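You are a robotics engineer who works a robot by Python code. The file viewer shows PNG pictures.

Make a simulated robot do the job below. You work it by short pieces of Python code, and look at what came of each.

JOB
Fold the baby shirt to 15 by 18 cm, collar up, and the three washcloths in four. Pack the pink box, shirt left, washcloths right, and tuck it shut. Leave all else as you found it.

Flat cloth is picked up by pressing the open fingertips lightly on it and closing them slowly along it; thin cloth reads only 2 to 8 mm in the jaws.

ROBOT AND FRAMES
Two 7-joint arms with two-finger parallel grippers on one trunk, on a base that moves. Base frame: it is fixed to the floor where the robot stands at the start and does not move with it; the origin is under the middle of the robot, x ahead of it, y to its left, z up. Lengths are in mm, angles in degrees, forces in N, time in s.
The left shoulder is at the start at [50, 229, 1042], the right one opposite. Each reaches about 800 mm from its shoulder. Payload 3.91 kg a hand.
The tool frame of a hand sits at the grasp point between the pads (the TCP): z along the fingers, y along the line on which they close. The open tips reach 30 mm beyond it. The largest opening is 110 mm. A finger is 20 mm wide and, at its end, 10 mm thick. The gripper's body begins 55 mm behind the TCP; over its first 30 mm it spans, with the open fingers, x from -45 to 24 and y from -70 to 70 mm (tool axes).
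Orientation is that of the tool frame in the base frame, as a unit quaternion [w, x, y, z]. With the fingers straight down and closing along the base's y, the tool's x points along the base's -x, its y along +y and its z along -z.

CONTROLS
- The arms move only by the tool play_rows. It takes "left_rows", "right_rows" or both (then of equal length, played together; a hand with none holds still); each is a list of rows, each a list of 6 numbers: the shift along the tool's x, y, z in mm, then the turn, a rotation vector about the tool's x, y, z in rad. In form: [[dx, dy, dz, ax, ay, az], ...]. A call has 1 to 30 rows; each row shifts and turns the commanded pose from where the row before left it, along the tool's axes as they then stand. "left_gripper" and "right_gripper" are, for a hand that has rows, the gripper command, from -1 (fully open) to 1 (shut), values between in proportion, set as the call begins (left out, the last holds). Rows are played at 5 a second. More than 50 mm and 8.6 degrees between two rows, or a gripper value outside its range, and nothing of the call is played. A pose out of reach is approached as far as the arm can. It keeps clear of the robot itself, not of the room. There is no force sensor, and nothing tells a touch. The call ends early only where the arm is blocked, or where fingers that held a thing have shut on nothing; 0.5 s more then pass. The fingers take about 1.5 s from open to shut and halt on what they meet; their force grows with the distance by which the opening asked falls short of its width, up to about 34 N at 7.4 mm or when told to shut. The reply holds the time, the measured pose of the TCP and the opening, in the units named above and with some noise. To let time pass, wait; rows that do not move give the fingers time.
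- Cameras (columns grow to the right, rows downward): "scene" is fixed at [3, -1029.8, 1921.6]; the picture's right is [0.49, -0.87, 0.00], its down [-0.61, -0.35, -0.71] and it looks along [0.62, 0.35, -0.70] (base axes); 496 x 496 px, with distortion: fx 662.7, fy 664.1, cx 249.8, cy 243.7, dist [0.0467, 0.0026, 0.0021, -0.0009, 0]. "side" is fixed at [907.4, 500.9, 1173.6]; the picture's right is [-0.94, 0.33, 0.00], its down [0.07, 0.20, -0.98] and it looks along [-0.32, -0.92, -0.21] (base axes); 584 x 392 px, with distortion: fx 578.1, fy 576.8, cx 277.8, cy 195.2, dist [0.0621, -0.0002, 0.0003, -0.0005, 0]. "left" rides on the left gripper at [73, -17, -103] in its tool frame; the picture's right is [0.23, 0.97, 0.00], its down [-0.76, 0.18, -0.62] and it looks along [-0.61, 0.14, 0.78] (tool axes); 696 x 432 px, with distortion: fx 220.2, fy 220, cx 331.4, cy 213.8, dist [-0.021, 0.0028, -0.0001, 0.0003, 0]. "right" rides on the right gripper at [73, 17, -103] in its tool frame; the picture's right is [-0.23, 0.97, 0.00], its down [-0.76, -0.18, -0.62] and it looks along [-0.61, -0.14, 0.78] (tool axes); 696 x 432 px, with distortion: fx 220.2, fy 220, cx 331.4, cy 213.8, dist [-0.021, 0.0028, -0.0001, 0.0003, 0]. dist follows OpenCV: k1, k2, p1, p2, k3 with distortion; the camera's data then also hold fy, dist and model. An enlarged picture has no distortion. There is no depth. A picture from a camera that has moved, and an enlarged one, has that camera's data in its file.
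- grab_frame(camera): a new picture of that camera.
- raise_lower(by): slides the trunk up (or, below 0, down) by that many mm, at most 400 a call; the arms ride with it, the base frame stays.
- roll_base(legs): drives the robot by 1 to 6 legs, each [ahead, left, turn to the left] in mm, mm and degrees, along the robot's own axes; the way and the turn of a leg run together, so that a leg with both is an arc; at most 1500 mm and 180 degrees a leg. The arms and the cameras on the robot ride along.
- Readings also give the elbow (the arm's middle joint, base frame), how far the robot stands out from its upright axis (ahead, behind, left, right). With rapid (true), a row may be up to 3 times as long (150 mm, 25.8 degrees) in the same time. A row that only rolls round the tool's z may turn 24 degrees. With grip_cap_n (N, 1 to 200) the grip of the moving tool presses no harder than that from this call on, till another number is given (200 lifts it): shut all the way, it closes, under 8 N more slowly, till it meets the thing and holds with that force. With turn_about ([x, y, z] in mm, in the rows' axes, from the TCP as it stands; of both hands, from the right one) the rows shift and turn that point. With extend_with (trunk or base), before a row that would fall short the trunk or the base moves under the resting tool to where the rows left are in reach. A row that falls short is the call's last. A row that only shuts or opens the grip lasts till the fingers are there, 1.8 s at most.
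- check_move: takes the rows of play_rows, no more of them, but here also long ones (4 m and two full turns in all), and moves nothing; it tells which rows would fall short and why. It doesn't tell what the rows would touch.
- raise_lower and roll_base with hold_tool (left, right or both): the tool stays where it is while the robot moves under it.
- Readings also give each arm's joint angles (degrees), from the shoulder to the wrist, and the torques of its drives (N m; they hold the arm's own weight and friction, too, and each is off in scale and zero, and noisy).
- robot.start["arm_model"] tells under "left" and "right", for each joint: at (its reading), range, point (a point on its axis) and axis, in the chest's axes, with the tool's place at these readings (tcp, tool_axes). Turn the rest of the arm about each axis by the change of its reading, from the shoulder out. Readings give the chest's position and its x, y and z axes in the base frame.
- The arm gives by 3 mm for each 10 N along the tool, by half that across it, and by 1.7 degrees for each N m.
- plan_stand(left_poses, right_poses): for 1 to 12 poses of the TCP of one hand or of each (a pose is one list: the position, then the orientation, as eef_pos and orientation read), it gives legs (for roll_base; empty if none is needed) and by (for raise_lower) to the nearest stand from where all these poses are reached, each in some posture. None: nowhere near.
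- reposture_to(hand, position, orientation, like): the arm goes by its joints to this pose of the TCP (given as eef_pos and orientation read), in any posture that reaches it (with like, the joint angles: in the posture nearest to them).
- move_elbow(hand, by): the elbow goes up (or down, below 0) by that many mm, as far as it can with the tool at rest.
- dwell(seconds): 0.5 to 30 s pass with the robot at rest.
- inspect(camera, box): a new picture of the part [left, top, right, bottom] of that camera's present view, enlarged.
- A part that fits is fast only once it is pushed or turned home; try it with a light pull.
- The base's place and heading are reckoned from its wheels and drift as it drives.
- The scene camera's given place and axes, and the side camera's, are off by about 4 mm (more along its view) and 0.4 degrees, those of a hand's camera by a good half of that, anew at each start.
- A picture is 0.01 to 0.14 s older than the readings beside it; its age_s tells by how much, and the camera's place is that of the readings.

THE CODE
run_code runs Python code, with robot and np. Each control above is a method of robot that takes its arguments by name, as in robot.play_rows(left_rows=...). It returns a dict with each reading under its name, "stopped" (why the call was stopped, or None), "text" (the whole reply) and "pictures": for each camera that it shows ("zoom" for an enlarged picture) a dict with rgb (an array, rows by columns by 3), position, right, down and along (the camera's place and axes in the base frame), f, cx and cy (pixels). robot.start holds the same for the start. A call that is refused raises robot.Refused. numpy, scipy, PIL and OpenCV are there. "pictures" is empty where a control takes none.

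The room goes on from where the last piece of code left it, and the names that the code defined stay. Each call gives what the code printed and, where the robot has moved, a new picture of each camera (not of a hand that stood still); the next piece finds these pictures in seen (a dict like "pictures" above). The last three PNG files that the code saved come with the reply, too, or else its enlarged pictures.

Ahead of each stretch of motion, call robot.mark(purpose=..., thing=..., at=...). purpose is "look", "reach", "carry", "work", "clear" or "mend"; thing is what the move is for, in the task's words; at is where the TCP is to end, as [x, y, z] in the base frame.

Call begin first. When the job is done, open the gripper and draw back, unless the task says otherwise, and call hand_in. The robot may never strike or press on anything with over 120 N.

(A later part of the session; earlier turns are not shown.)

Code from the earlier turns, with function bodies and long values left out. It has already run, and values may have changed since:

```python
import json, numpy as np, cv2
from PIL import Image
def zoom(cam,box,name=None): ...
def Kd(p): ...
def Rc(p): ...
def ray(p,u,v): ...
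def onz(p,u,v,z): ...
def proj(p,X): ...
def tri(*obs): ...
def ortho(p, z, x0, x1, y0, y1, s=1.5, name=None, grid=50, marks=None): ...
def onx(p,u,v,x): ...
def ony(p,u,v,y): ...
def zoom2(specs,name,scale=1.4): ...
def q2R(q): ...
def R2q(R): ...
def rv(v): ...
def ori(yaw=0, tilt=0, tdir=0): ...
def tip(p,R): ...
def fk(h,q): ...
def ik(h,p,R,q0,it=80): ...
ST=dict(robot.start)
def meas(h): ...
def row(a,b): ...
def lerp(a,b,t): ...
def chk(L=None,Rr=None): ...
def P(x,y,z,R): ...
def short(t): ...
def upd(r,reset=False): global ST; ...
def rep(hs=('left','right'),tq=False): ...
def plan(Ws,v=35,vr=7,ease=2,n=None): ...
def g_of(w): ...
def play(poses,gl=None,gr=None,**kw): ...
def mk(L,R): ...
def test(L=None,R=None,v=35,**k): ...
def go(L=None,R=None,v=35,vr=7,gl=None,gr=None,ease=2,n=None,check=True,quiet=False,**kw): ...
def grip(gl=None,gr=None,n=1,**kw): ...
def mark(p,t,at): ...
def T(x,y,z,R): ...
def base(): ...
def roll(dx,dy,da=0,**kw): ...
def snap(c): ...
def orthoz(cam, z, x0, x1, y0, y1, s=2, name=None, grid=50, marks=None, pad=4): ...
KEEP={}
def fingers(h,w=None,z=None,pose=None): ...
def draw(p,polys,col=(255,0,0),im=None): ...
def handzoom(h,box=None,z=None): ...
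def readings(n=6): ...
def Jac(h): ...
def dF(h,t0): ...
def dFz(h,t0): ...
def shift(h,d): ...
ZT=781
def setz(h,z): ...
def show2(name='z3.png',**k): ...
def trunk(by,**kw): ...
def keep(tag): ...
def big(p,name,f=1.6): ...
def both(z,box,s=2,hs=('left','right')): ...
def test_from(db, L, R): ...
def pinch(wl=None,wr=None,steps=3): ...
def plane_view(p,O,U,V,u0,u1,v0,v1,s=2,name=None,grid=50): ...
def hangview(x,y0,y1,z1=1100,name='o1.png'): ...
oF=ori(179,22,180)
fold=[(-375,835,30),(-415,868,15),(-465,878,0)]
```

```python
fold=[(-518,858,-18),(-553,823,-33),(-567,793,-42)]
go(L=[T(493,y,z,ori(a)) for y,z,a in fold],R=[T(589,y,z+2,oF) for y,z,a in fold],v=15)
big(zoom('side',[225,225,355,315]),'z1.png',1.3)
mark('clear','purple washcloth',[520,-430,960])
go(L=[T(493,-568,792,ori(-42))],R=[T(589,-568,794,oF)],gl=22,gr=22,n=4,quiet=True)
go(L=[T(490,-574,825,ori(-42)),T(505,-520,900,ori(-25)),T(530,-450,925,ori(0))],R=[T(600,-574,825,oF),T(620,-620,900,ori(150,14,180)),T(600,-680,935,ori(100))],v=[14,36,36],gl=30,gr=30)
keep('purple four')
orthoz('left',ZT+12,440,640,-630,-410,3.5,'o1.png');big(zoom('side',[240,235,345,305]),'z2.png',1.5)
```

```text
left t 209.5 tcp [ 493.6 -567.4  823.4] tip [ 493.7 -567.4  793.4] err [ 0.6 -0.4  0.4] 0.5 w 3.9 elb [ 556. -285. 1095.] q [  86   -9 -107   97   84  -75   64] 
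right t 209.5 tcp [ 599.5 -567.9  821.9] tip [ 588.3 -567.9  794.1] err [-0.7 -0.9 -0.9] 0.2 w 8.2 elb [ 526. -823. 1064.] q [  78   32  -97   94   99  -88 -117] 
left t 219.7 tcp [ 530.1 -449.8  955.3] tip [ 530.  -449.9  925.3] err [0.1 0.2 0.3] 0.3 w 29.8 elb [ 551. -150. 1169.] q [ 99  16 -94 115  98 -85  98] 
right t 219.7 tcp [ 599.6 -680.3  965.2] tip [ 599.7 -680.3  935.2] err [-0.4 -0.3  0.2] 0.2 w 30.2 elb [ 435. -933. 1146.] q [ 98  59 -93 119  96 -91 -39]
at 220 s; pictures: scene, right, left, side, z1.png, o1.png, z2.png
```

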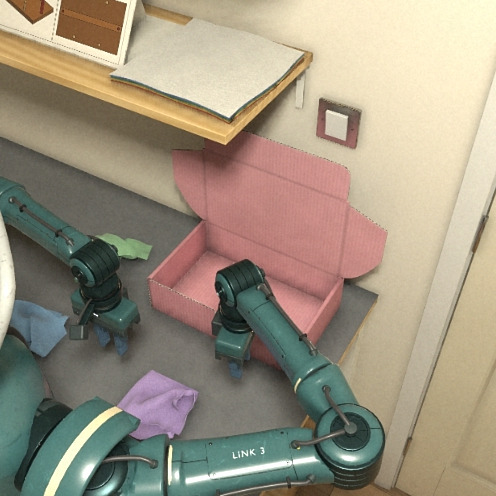

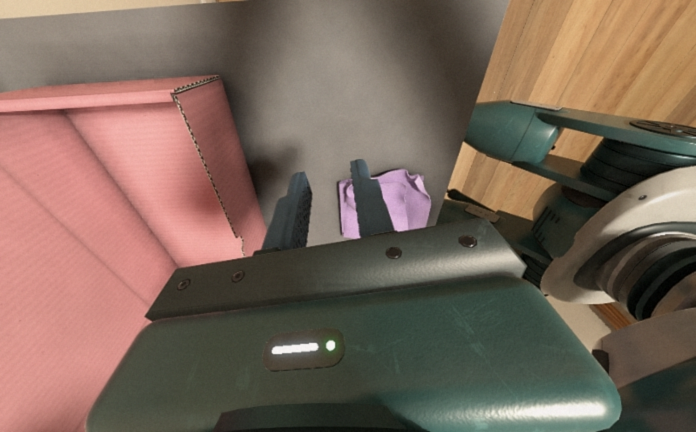

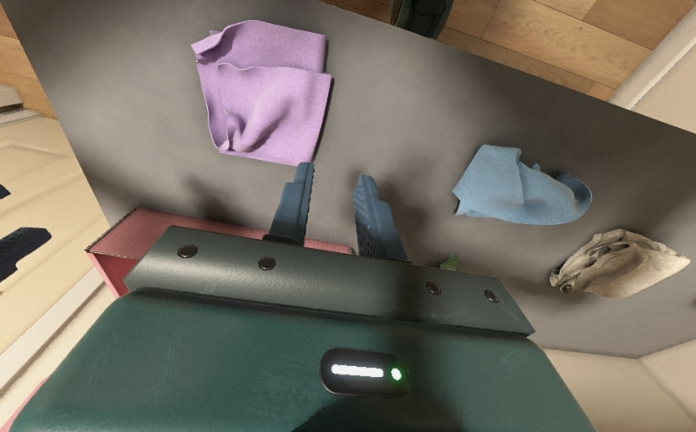

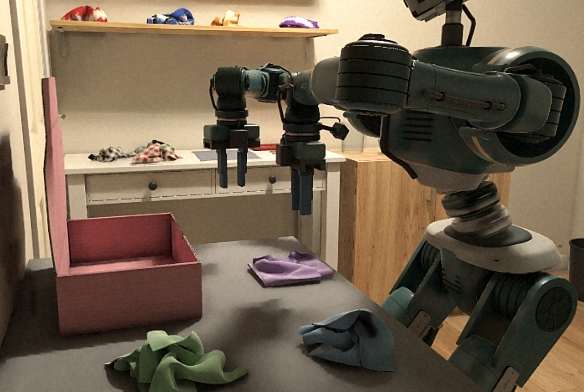

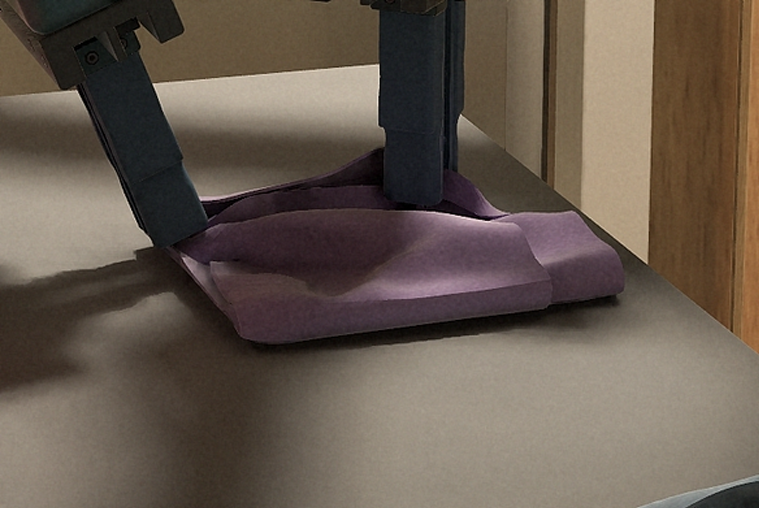

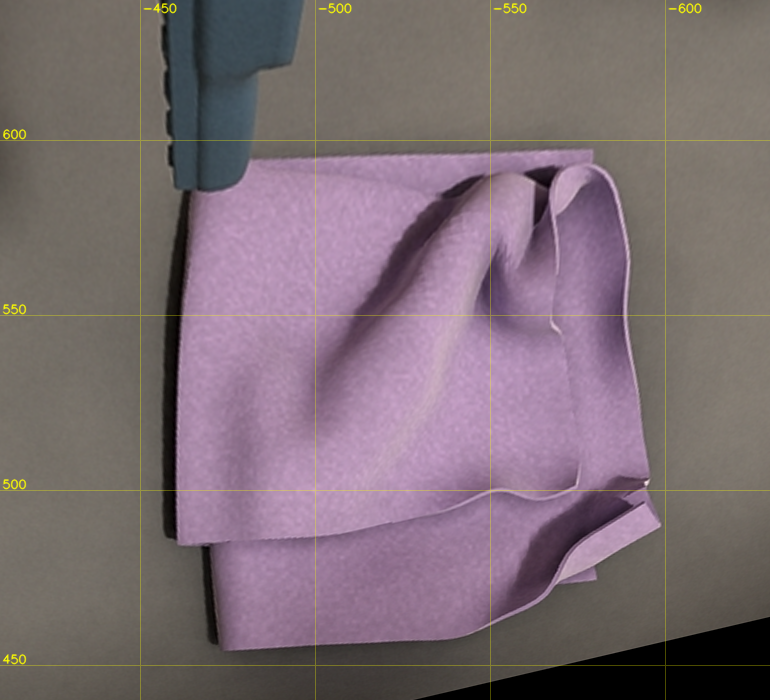

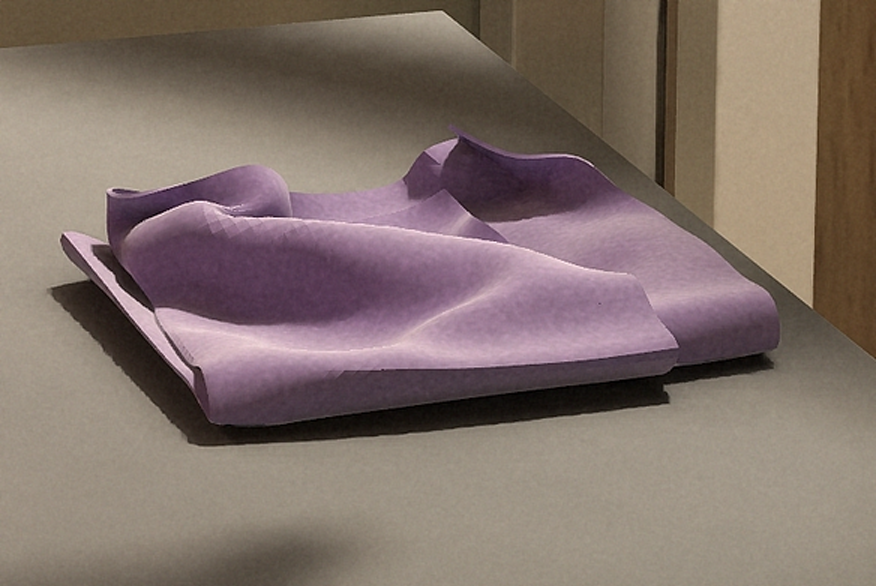

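```python
KEEP['blue_l4']=zoom('left',[445,130,600,235]);KEEP['b4']=base().copy()
KEEP['blue_sc']=zoom('scene',[0,290,80,365]);KEEP['blue_sd']=zoom('side',[288,300,403,378])
KEEP['green_sc']=zoom('scene',[68,215,160,295]);KEEP['green_sd']=zoom('side',[95,315,255,392])
def tile(ps,name,cols=2,H=434,W=696):
    ims=[]
    for p in ps:
        i=p['rgb'];c=np.zeros((max(H,i.shape[0]),W,3),np.uint8);c[:i.shape[0],:i.shape[1]]=i[:,:W];ims.append(c)
    while len(ims)%cols: ims.append(np.zeros_like(ims[0]))
    Hm=max(i.shape[0] for i in ims);ims=[np.pad(i,((0,Hm-i.shape[0]),(0,0),(0,0))) for i in ims]
    Image.fromarray(np.vstack([np.hstack(ims[i:i+cols]) for i in range(0,len(ims),cols)])).save(name)
tile([KEEP[k] for k in('blue_l','blue_l3','blue_l4','blue_r','blue_sc','blue_sd')],'z1.png')
tile([KEEP[k] for k in('green_l','green_l2','green_r','green_l3','green_sc','green_sd')],'z2.png')
```

```text
at 220 s; pictures: z1.png, z2.png
```

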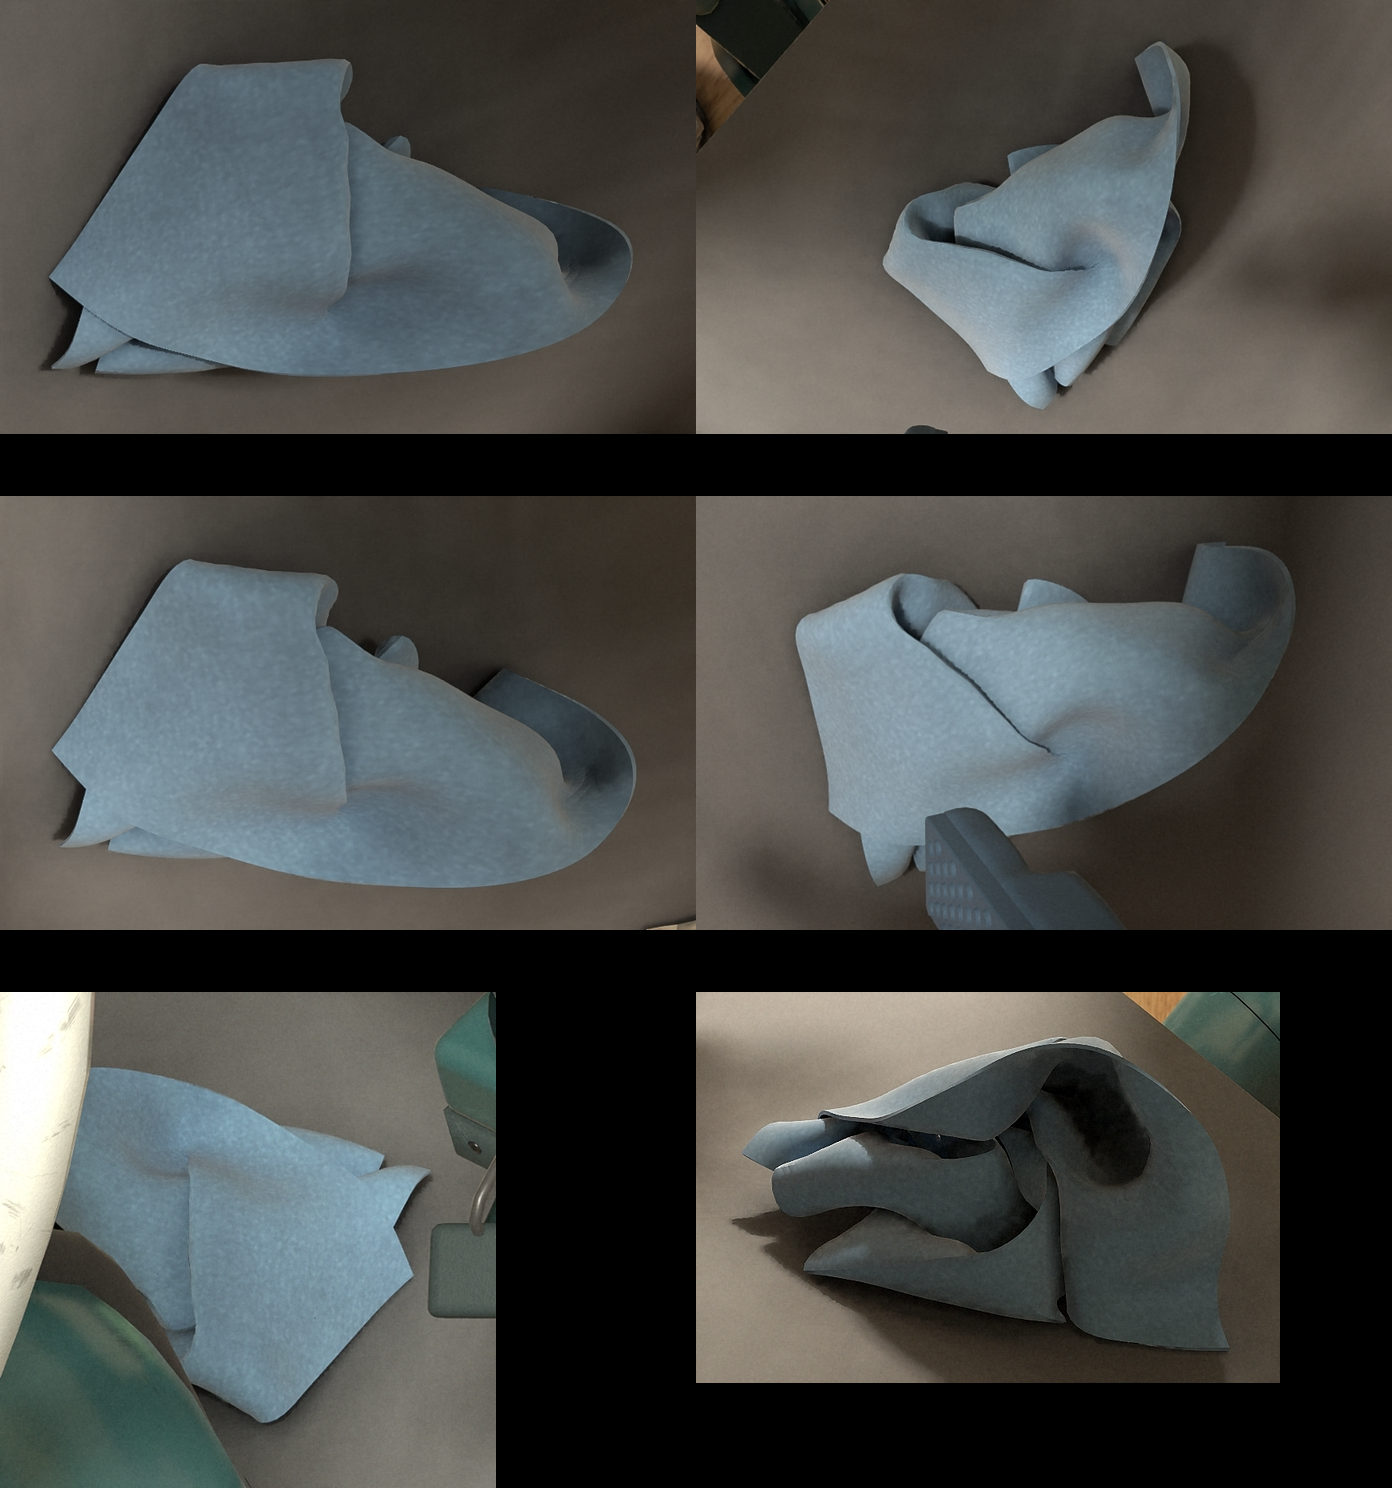

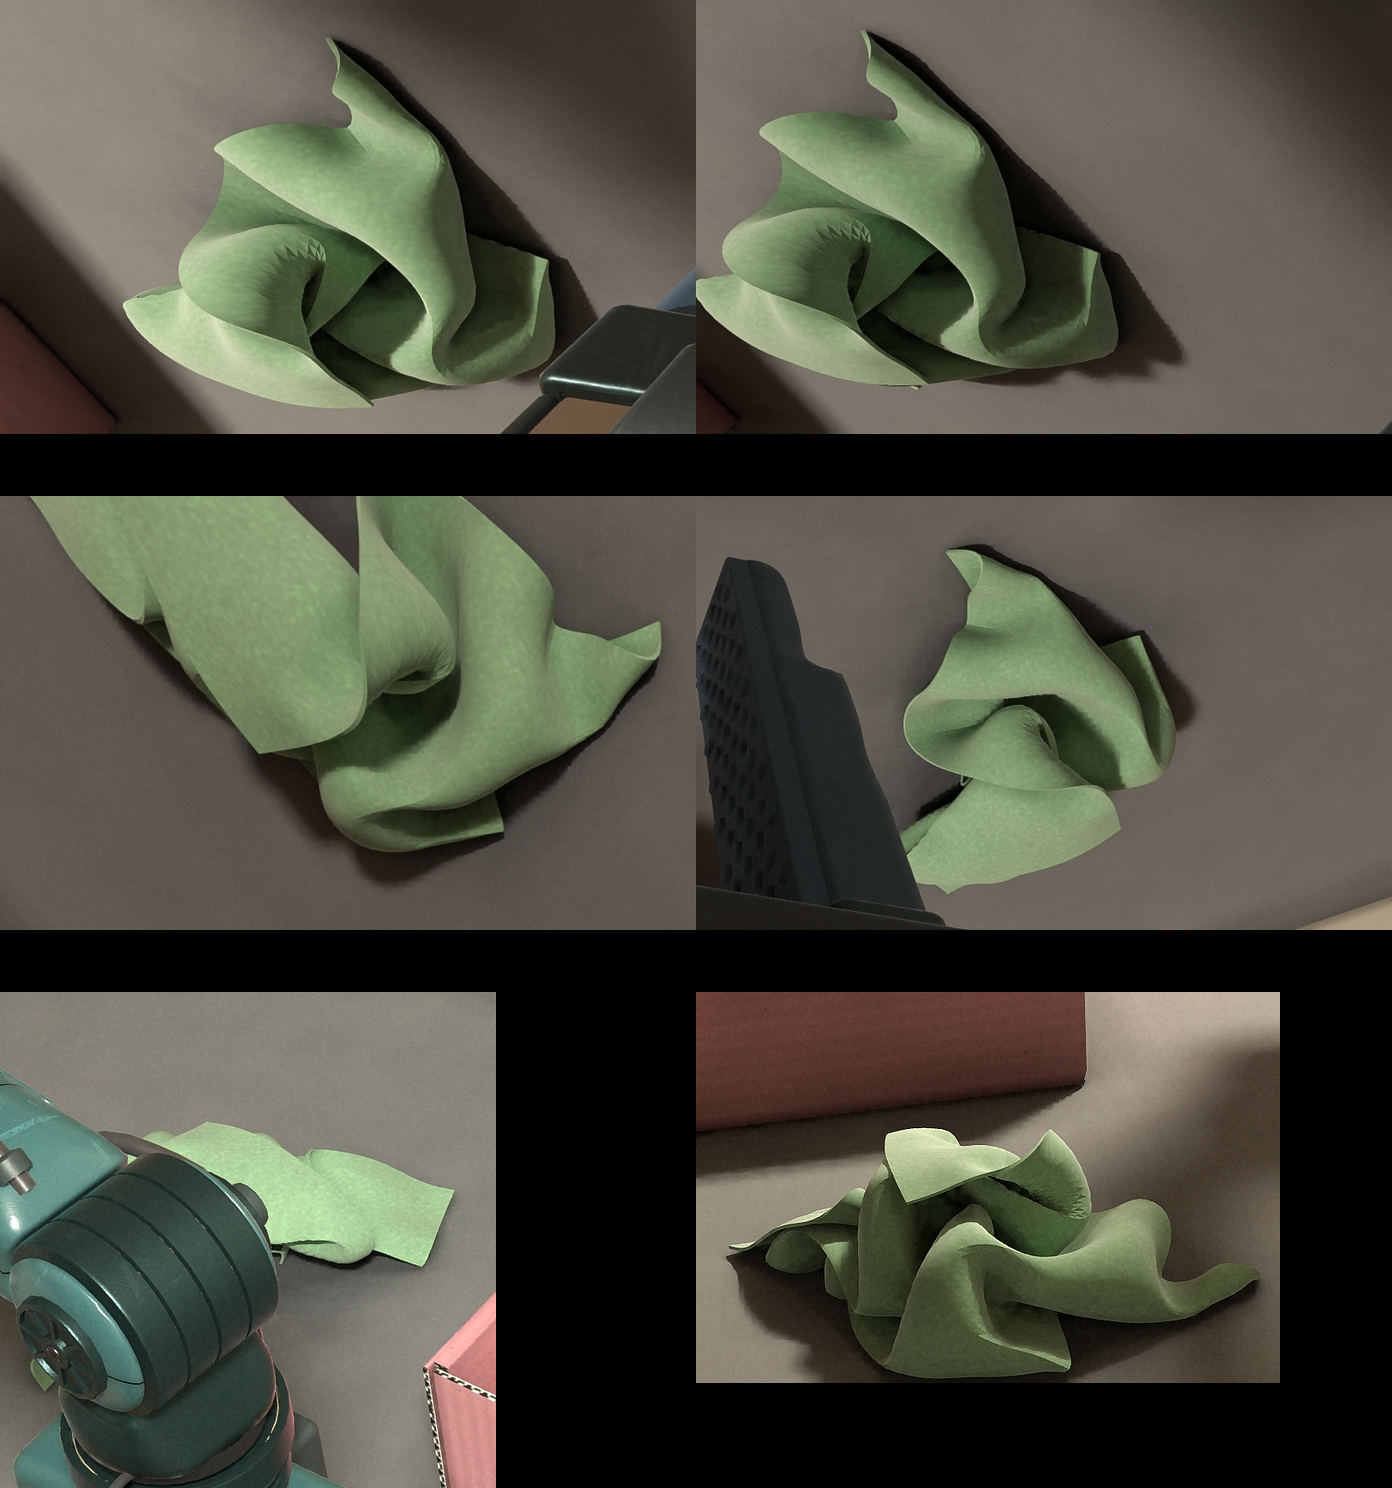

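```python
K_=KEEP
print('P1',tri((K_['blue_l'],50,279),(K_['blue_l4'],52,254),(K_['blue_sc'],413,282)), tri((K_['blue_l'],50,279),(K_['blue_l3'],291,373)))
print('P2',tri((K_['blue_l4'],500,174),(K_['blue_l3'],439,57),(K_['blue_sd'],532,357)), tri((K_['blue_l4'],500,174),(K_['blue_l3'],439,57)))
print('P2 r',tri((K_['blue_r'],501,48),(K_['blue_sd'],532,357)))
print('G1',tri((K_['green_l3'],251,55),(K_['green_sd'],563,280)),tri((K_['green_l'],327,38),(K_['green_sd'],563,280)))
print('G2',tri((K_['green_l3'],424,332),(K_['green_sd'],212,210)),tri((K_['green_r'],260,257),(K_['green_sd'],212,210)))
print('G3',tri((K_['green_l3'],445,135),(K_['green_sd'],373,378)),tri((K_['green_r'],503,336),(K_['green_sd'],373,378)))
print('G4',tri((K_['green_sc'],454,198),(K_['green_sd'],35,255)))
a=plane_view(K_['blue_l4'],[0,0,800],[0,1,0],[1,0,0],-50,-290,650,470,3)
b=plane_view(K_['blue_l3'],[0,0,800],[0,1,0],[1,0,0],-50,-290,650,470,3)
Image.fromarray(np.hstack([a,b])).save('o1.png')
```

```text
P1 (array([ 591. , -239.7,  763.9]), [0.7, 4.1, 3.8]) (array([ 587.5, -255.9,  785.5]), [0.7, 0.7])
P2 (array([ 522.5, -126.9,  781. ]), [3.8, 3.8, 2.7]) (array([ 521.3, -132.3,  790.1]), [0.3, 0.3])
P2 r (array([ 517. , -140.2,  770.1]), [2.9, 2.9])
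G1 (array([ 707.9, -179.3,  785.7]), [1.4, 1.4]) (array([ 707.6, -183.1,  783.6]), [0.8, 0.8])
G2 (array([ 832.4, -175.1,  836. ]), [1.1, 1.1]) (array([ 830.8, -192.3,  828.2]), [0.5, 0.5])
G3 (array([ 786.8, -132. ,  788.5]), [2.0, 2.0]) (array([ 785.1, -149.2,  779.8]), [0.1, 0.1])
G4 (array([ 885.6, -259.6,  785.6]), [3.8, 3.8])
at 220 s; pictures: o1.png
```

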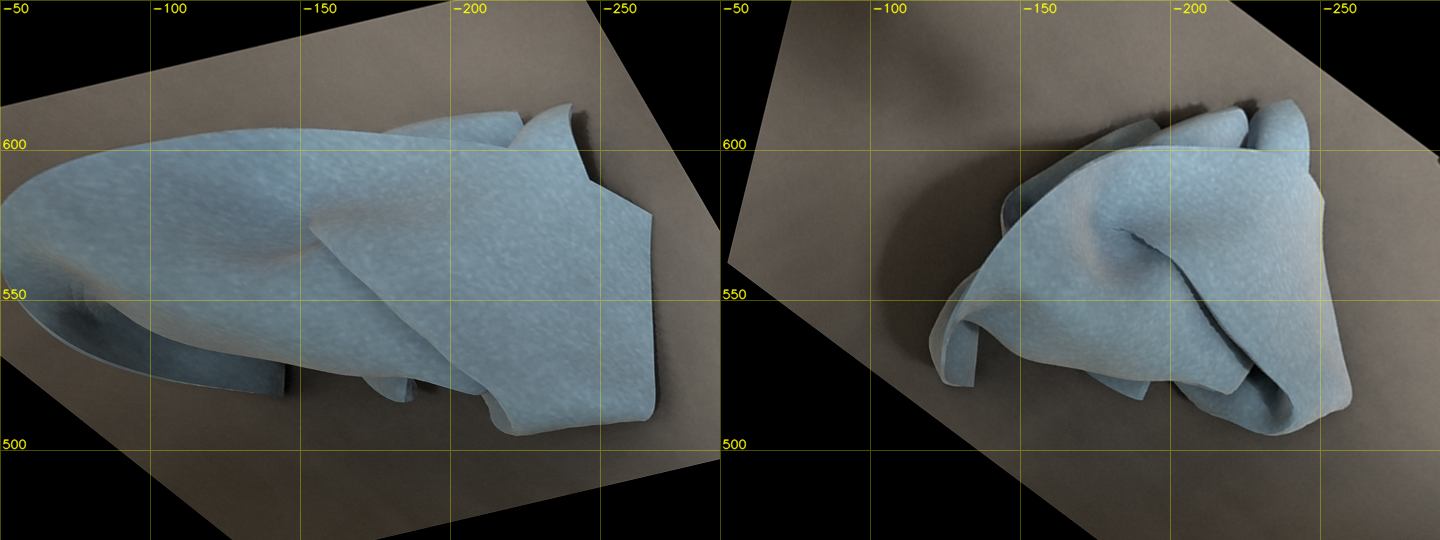

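```python
mark('reach','blue washcloth',[515,-110,810])
roll(0,262)
rep()
a=zoom('left',[230,0,480,170]);b=zoom('right',[230,130,420,260])
tile([a,b],'z1.png')
KEEP['blue_l5']=a
Image.fromarray(plane_view(a,[0,0,790],[0,1,0],[1,0,0],-80,-290,650,470,4,grid=10)).save('o1.png')
```

```text
base [ 200.6 -196.2    0.6] [202.3, -195.3, 1121.3]
left t 222.6 tcp [ 528.1 -191.9  955.2] tip [ 528.  -192.   925.2] err [0. 0. 0.] 0.0 w 29.8 elb [ 547.  108. 1168.] q [ 99  16 -94 115  98 -85  98] 
right t 222.6 tcp [ 598.9 -421.6  965.2] tip [ 599.  -421.6  935.2] err [0. 0. 0.] 0.0 w 30.2 elb [ 436. -675. 1146.] q [ 98  59 -93 119  96 -91 -39]
at 223 s; pictures: scene, right, left, side, z1.png, o1.png
```

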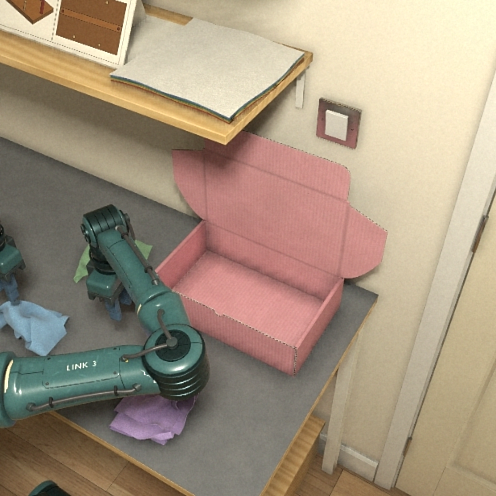

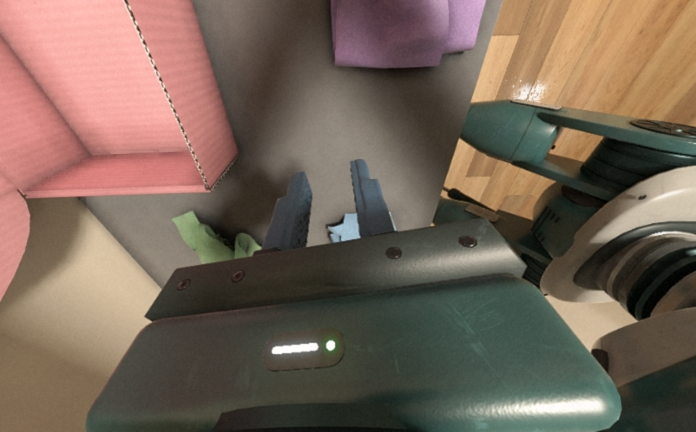

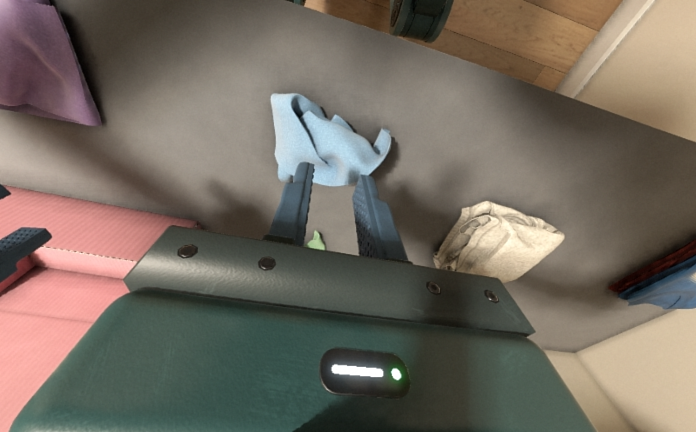

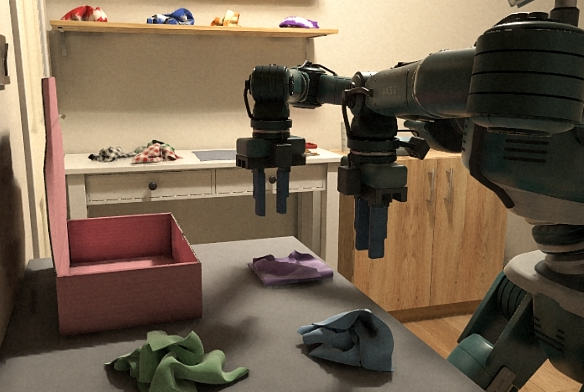

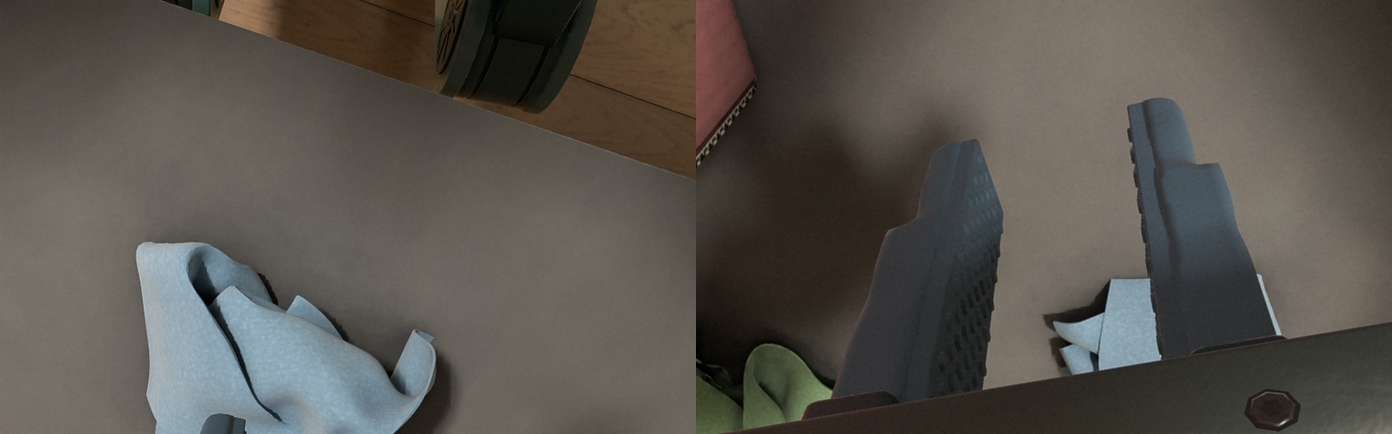

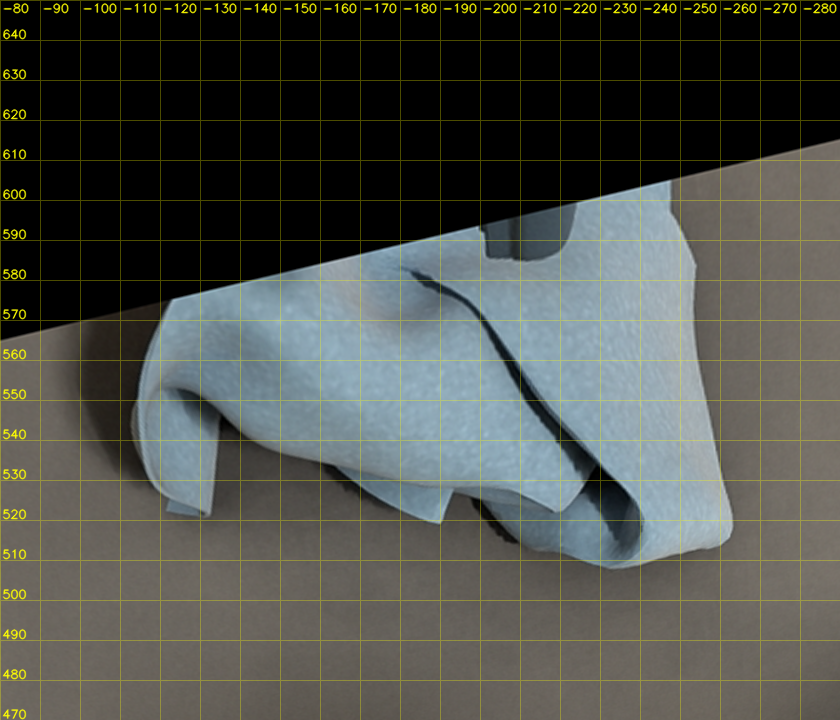

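```python
a=zoom('left',[355,110,415,170]);b=zoom('side',[350,325,405,380])
tile([a,b],'z1.png')
for yaw_h,tl in((-35,50),(-20,50),(-45,45),(0,40)):
  for flip in(0,180):
    o=ori(yaw_h+flip,tl,yaw_h);d=o[:,2]
    tp=np.array([541,-126,789.])
    W=[T(500,-120,900,ori(yaw_h+flip*.5*(-1),tl*.6,yaw_h)),T(*(tp-60*d),o),T(*tp,o)]
    print(yaw_h,tl,flip,test(W)[:200])
```

```text
-35 50 0 left hand would fall short: row 6, 7, 8, 9, 10, 11 (row 6: joint 4 at its end (1 is at the shoulder); short by 6.0 mm and 3.0 degrees; another posture of the arm reaches the last pose; with extend_wit
-35 50 180 left hand would fall short: row 12, 13, 14, 15, 16, 17, 18, 19, 20, 21, 22, 23, 24, 25, 26, 27, 28, 29, 30 (row 12: joint 4 at its end (1 is at the shoulder); short by 4.0 mm and 4.0 degrees; another 
-20 50 0 left hand would fall short: row 5, 6, 7, 8, 9, 10 (row 5: joint 4 at its end (1 is at the shoulder); short by 3.0 mm and 1.0 degrees; another posture of the arm reaches the last pose; with extend_with
-20 50 180 left hand would fall short: row 13, 14, 15, 16, 17, 18, 19, 20, 21, 22, 23, 24, 25, 26, 27, 28, 29 (row 13: joint 4 at its end (1 is at the shoulder); short by 6.0 mm and 7.0 degrees; another posture 
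-45 45 0 left hand would fall short: row 8, 9, 10, 11, 12 (row 8: joint 4 at its end (1 is at the shoulder); short by 12.0 mm and 6.0 degrees; another posture of the arm reaches the last pose; with extend_with
-45 45 180 left hand would fall short: row 14, 15, 16, 17, 18, 19, 20, 21, 22, 23, 24, 25, 26, 27, 28, 29, 30 (row 14: joint 4 at its end (1 is at the shoulder); short by 11.0 mm and 15.0 degrees; another postur
0 40 0 left hand would fall short: row 5, 6, 7 (row 5: joint 4 at its end (1 is at the shoulder); short by 5.0 mm and 2.0 degrees; another posture of the arm reaches the last pose; with extend_with the robot
0 40 180 left hand would fall short: row 16, 25, 26, 27 (row 16: joint 4 at its end (1 is at the shoulder); short by 3.0 mm and 3.0 degrees; another posture of the arm reaches the last pose; with extend_with t
at 223 s; pictures: scene, side, z1.png
```

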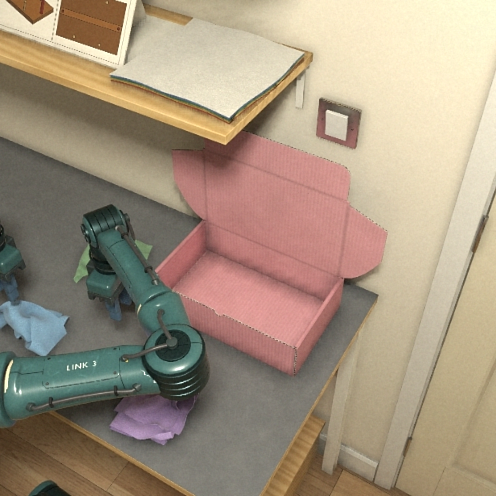

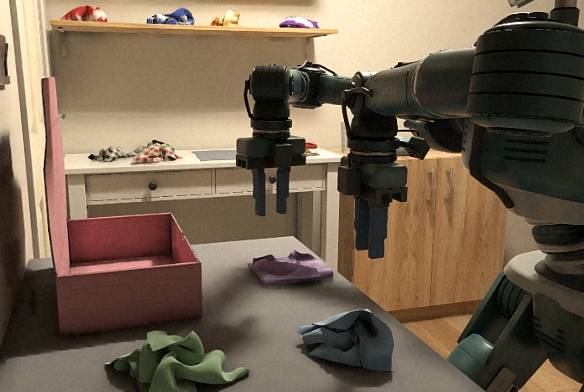

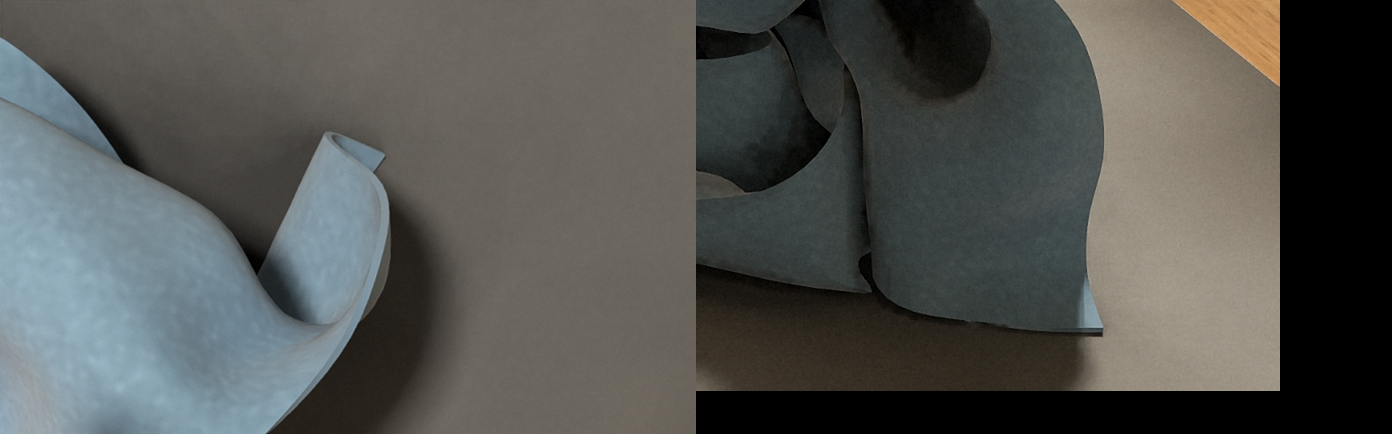

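```python
mark('reach','blue washcloth',[580,-246,812])
go(L=[T(530,-80,935,ori(-40)),T(535,20,940,ori(-90))],R=[T(588,-320,890,ori(80)),T(582,-272,835,ori(60))],v=34,gr=34)
a=zoom('right',[250,90,420,220])
big(a,'z1.png',1.6)
KEEP['blue_r5']=a
print(tri((a,330,200),(KEEP['blue_l5'],148,400)))
Image.fromarray(plane_view(zoom('right',[200,80,460,260]),[0,0,790],[0,1,0],[1,0,0],-180,-300,640,500,6,grid=10)).save('o1.png')
```

```text
left t 225.9 tcp [535.5  20.4 969.7] tip [535.5  20.3 939.7] err [ 0.5  0.4 -0.3] 0.2 w 29.8 elb [ 416.  296. 1141.] q [ 97  60 -89 131  97 -93 -20] 
right t 225.9 tcp [ 582.2 -272.1  864.9] tip [ 582.2 -272.2  834.9] err [ 0.2 -0.1 -0.1] 0.1 w 34.2 elb [ 532. -564. 1102.] q [ 87  32 -99 114  83 -81  24] 
(array([ 599.2, -260.9,  751.9]), [6.1, 6.1])
at 226 s; pictures: scene, right, left, side, z1.png, o1.png
```

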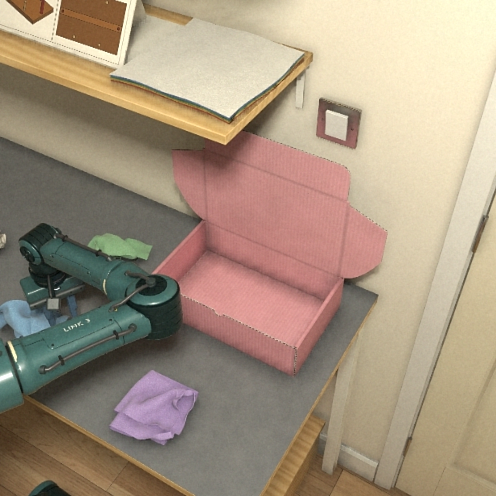

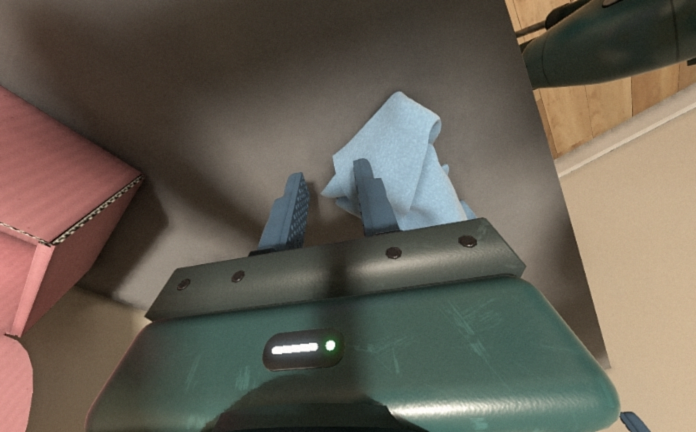

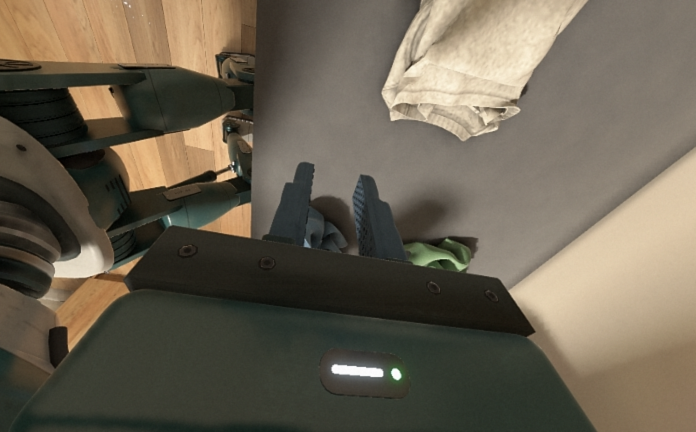

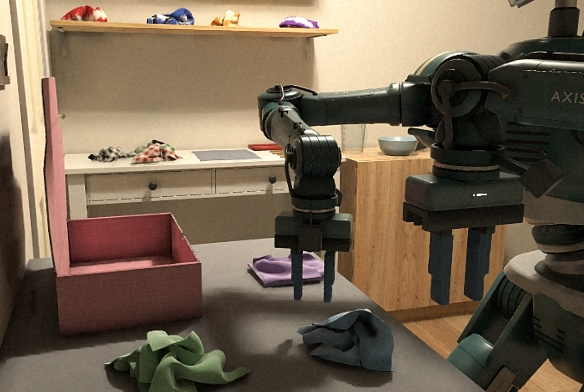

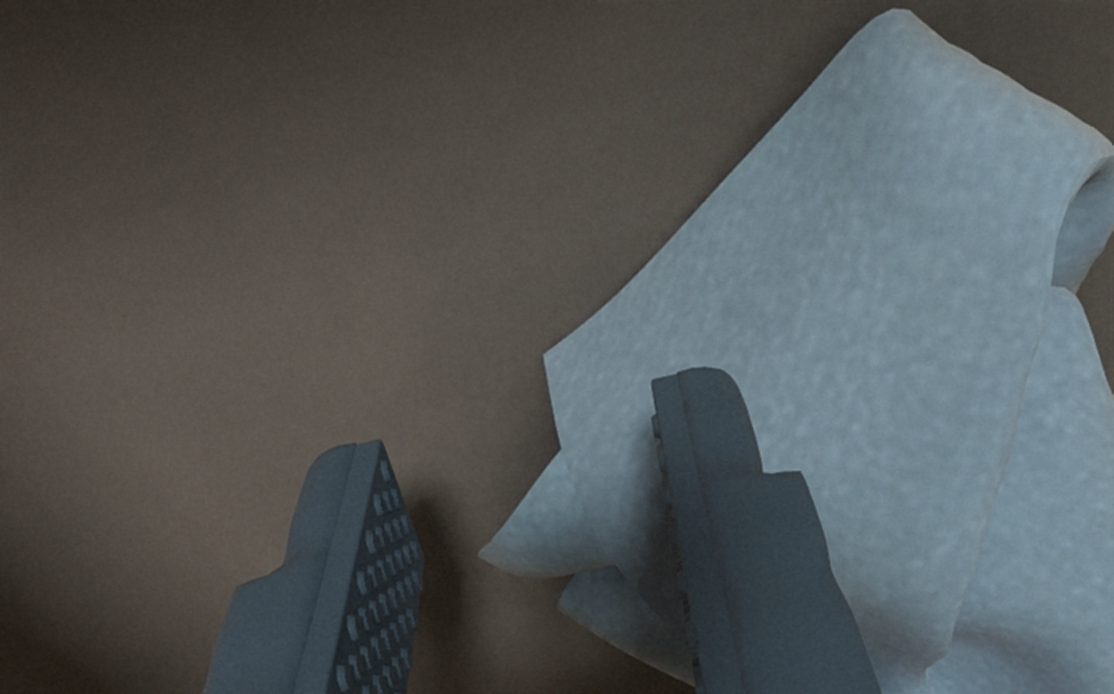

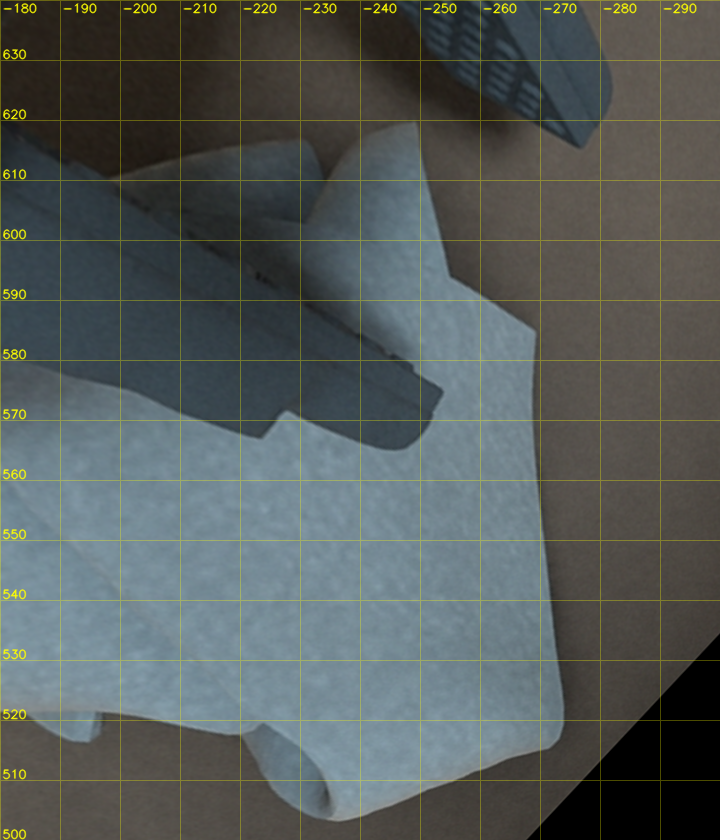

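```python
o=ori(27,2,117)
go(R=[T(583,-259,815,o),T(582,-258,780.5,o)],v=[16,9],gr=32)
p,im0=handzoom('right')
pinch(None,32,4)
p,im=handzoom('right'); Image.fromarray(np.hstack([im0,im])).save('z1.png');rep(['right'])
assert ST['right_grip_width']>1.2
mark('work','blue washcloth',[540,-300,1130])
go(R=[T(580,-262,850,ori(27))],v=16)
big(zoom('side',[280,265,410,380]),'z2.png',1.5)
```

```text
right t 228.4 tcp [ 582.6 -258.1  812.7] tip [ 582.2 -257.1  782.7] err [0.1 0.8 2.2] 0.3 w 31.1 elb [ 533. -554. 1068.] q [  80   29 -101  110   78  -76   56] 
right t 235.5 tcp [ 582.3 -258.3  812.6] tip [ 582.1 -257.3  782.6] err [-0.2  0.6  2.1] 0.5 w 4.5 elb [ 533. -553. 1068.] q [  80   29 -101  110   77  -76   56] 
right t 237.2 tcp [ 579.7 -261.4  879.7] tip [ 579.7 -261.3  849.7] err [-0.3  0.6 -0.3] 0.2 w 2.2 elb [ 536. -557. 1107.] q [ 88  30 -97 114  85 -83  59]
at 237 s; pictures: scene, right, side, z1.png, z2.png
```

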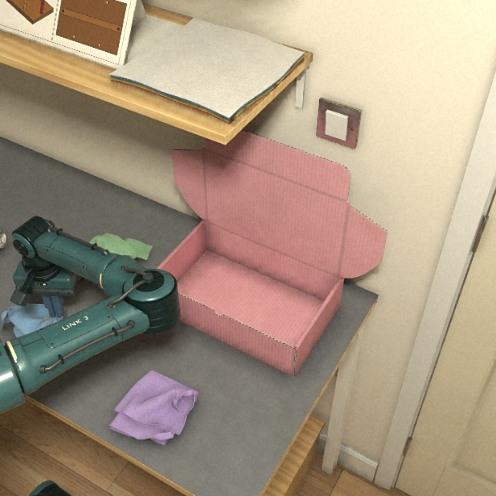

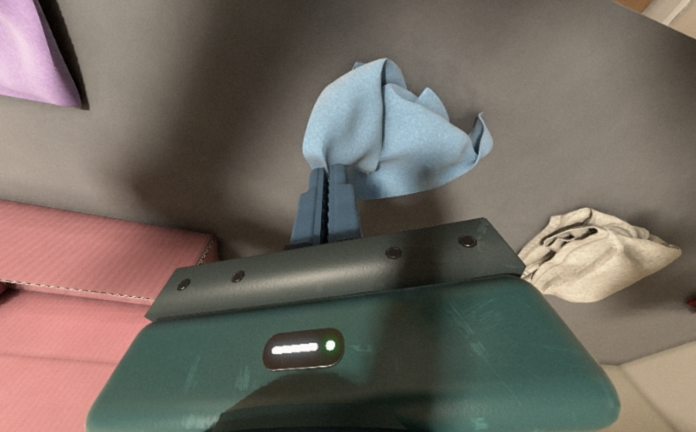

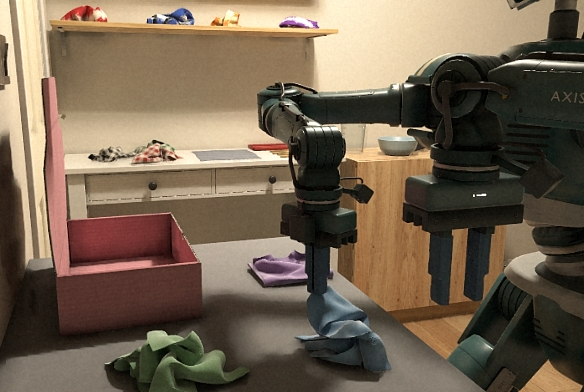

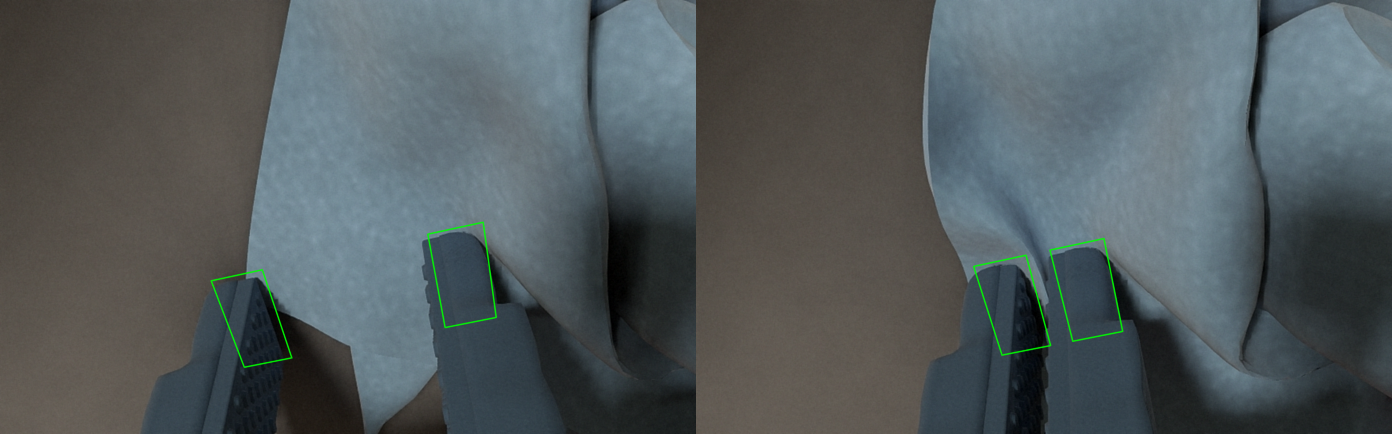

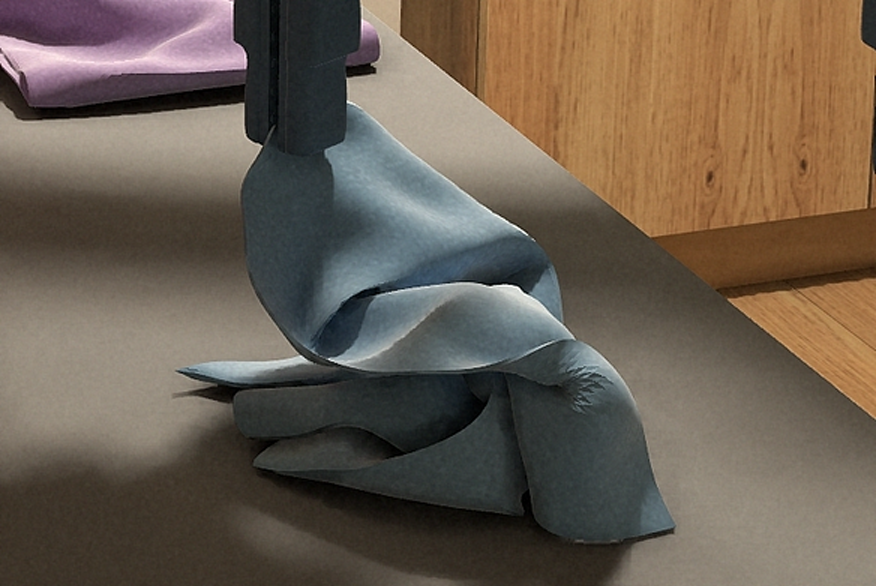

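```python
mark('work','blue washcloth',[560,-230,1160])
go(R=[T(570,-250,950,ori(55)),T(560,-230,1125,ori(90))],v=28)
def views(box3,names=('z1.png',),cams=('side','scene','left','right'),cols=2):
    (x0,x1),(y0,y1),(z0,z1)=box3;out={}
    for c in cams:
        p=snap(c);uv=proj(p,[[x,y,z] for x in(x0,x1) for y in(y0,y1) for z in(z0,z1)]);uv=uv[uv[:,0]>-5000];H,W=p['rgb'].shape[:2]
        if len(uv)==0: continue
        b=[int(max(0,uv[:,0].min())),int(max(0,uv[:,1].min())),int(min(W,uv[:,0].max())),int(min(H,uv[:,1].max()))]
        if b[2]-b[0]<8 or b[3]-b[1]<8: continue
        out[c]=zoom(c,b)
    tile(list(out.values()),names[0],cols=cols,H=496);print(list(out));return out
V=views(((490,630),(-300,-140),(780,1130)))
```

```text
right t 240.1 tcp [ 560.2 -230.3 1154.9] tip [ 560.2 -230.3 1124.9] err [ 0.2 -0.3 -0.1] 0.2 w 2.2 elb [ 512. -518. 1270.] q [ 120   22  -82  100  121 -102   -6] 
['side', 'scene', 'left', 'right']
at 245 s; pictures: scene, right, side, z1.png
```

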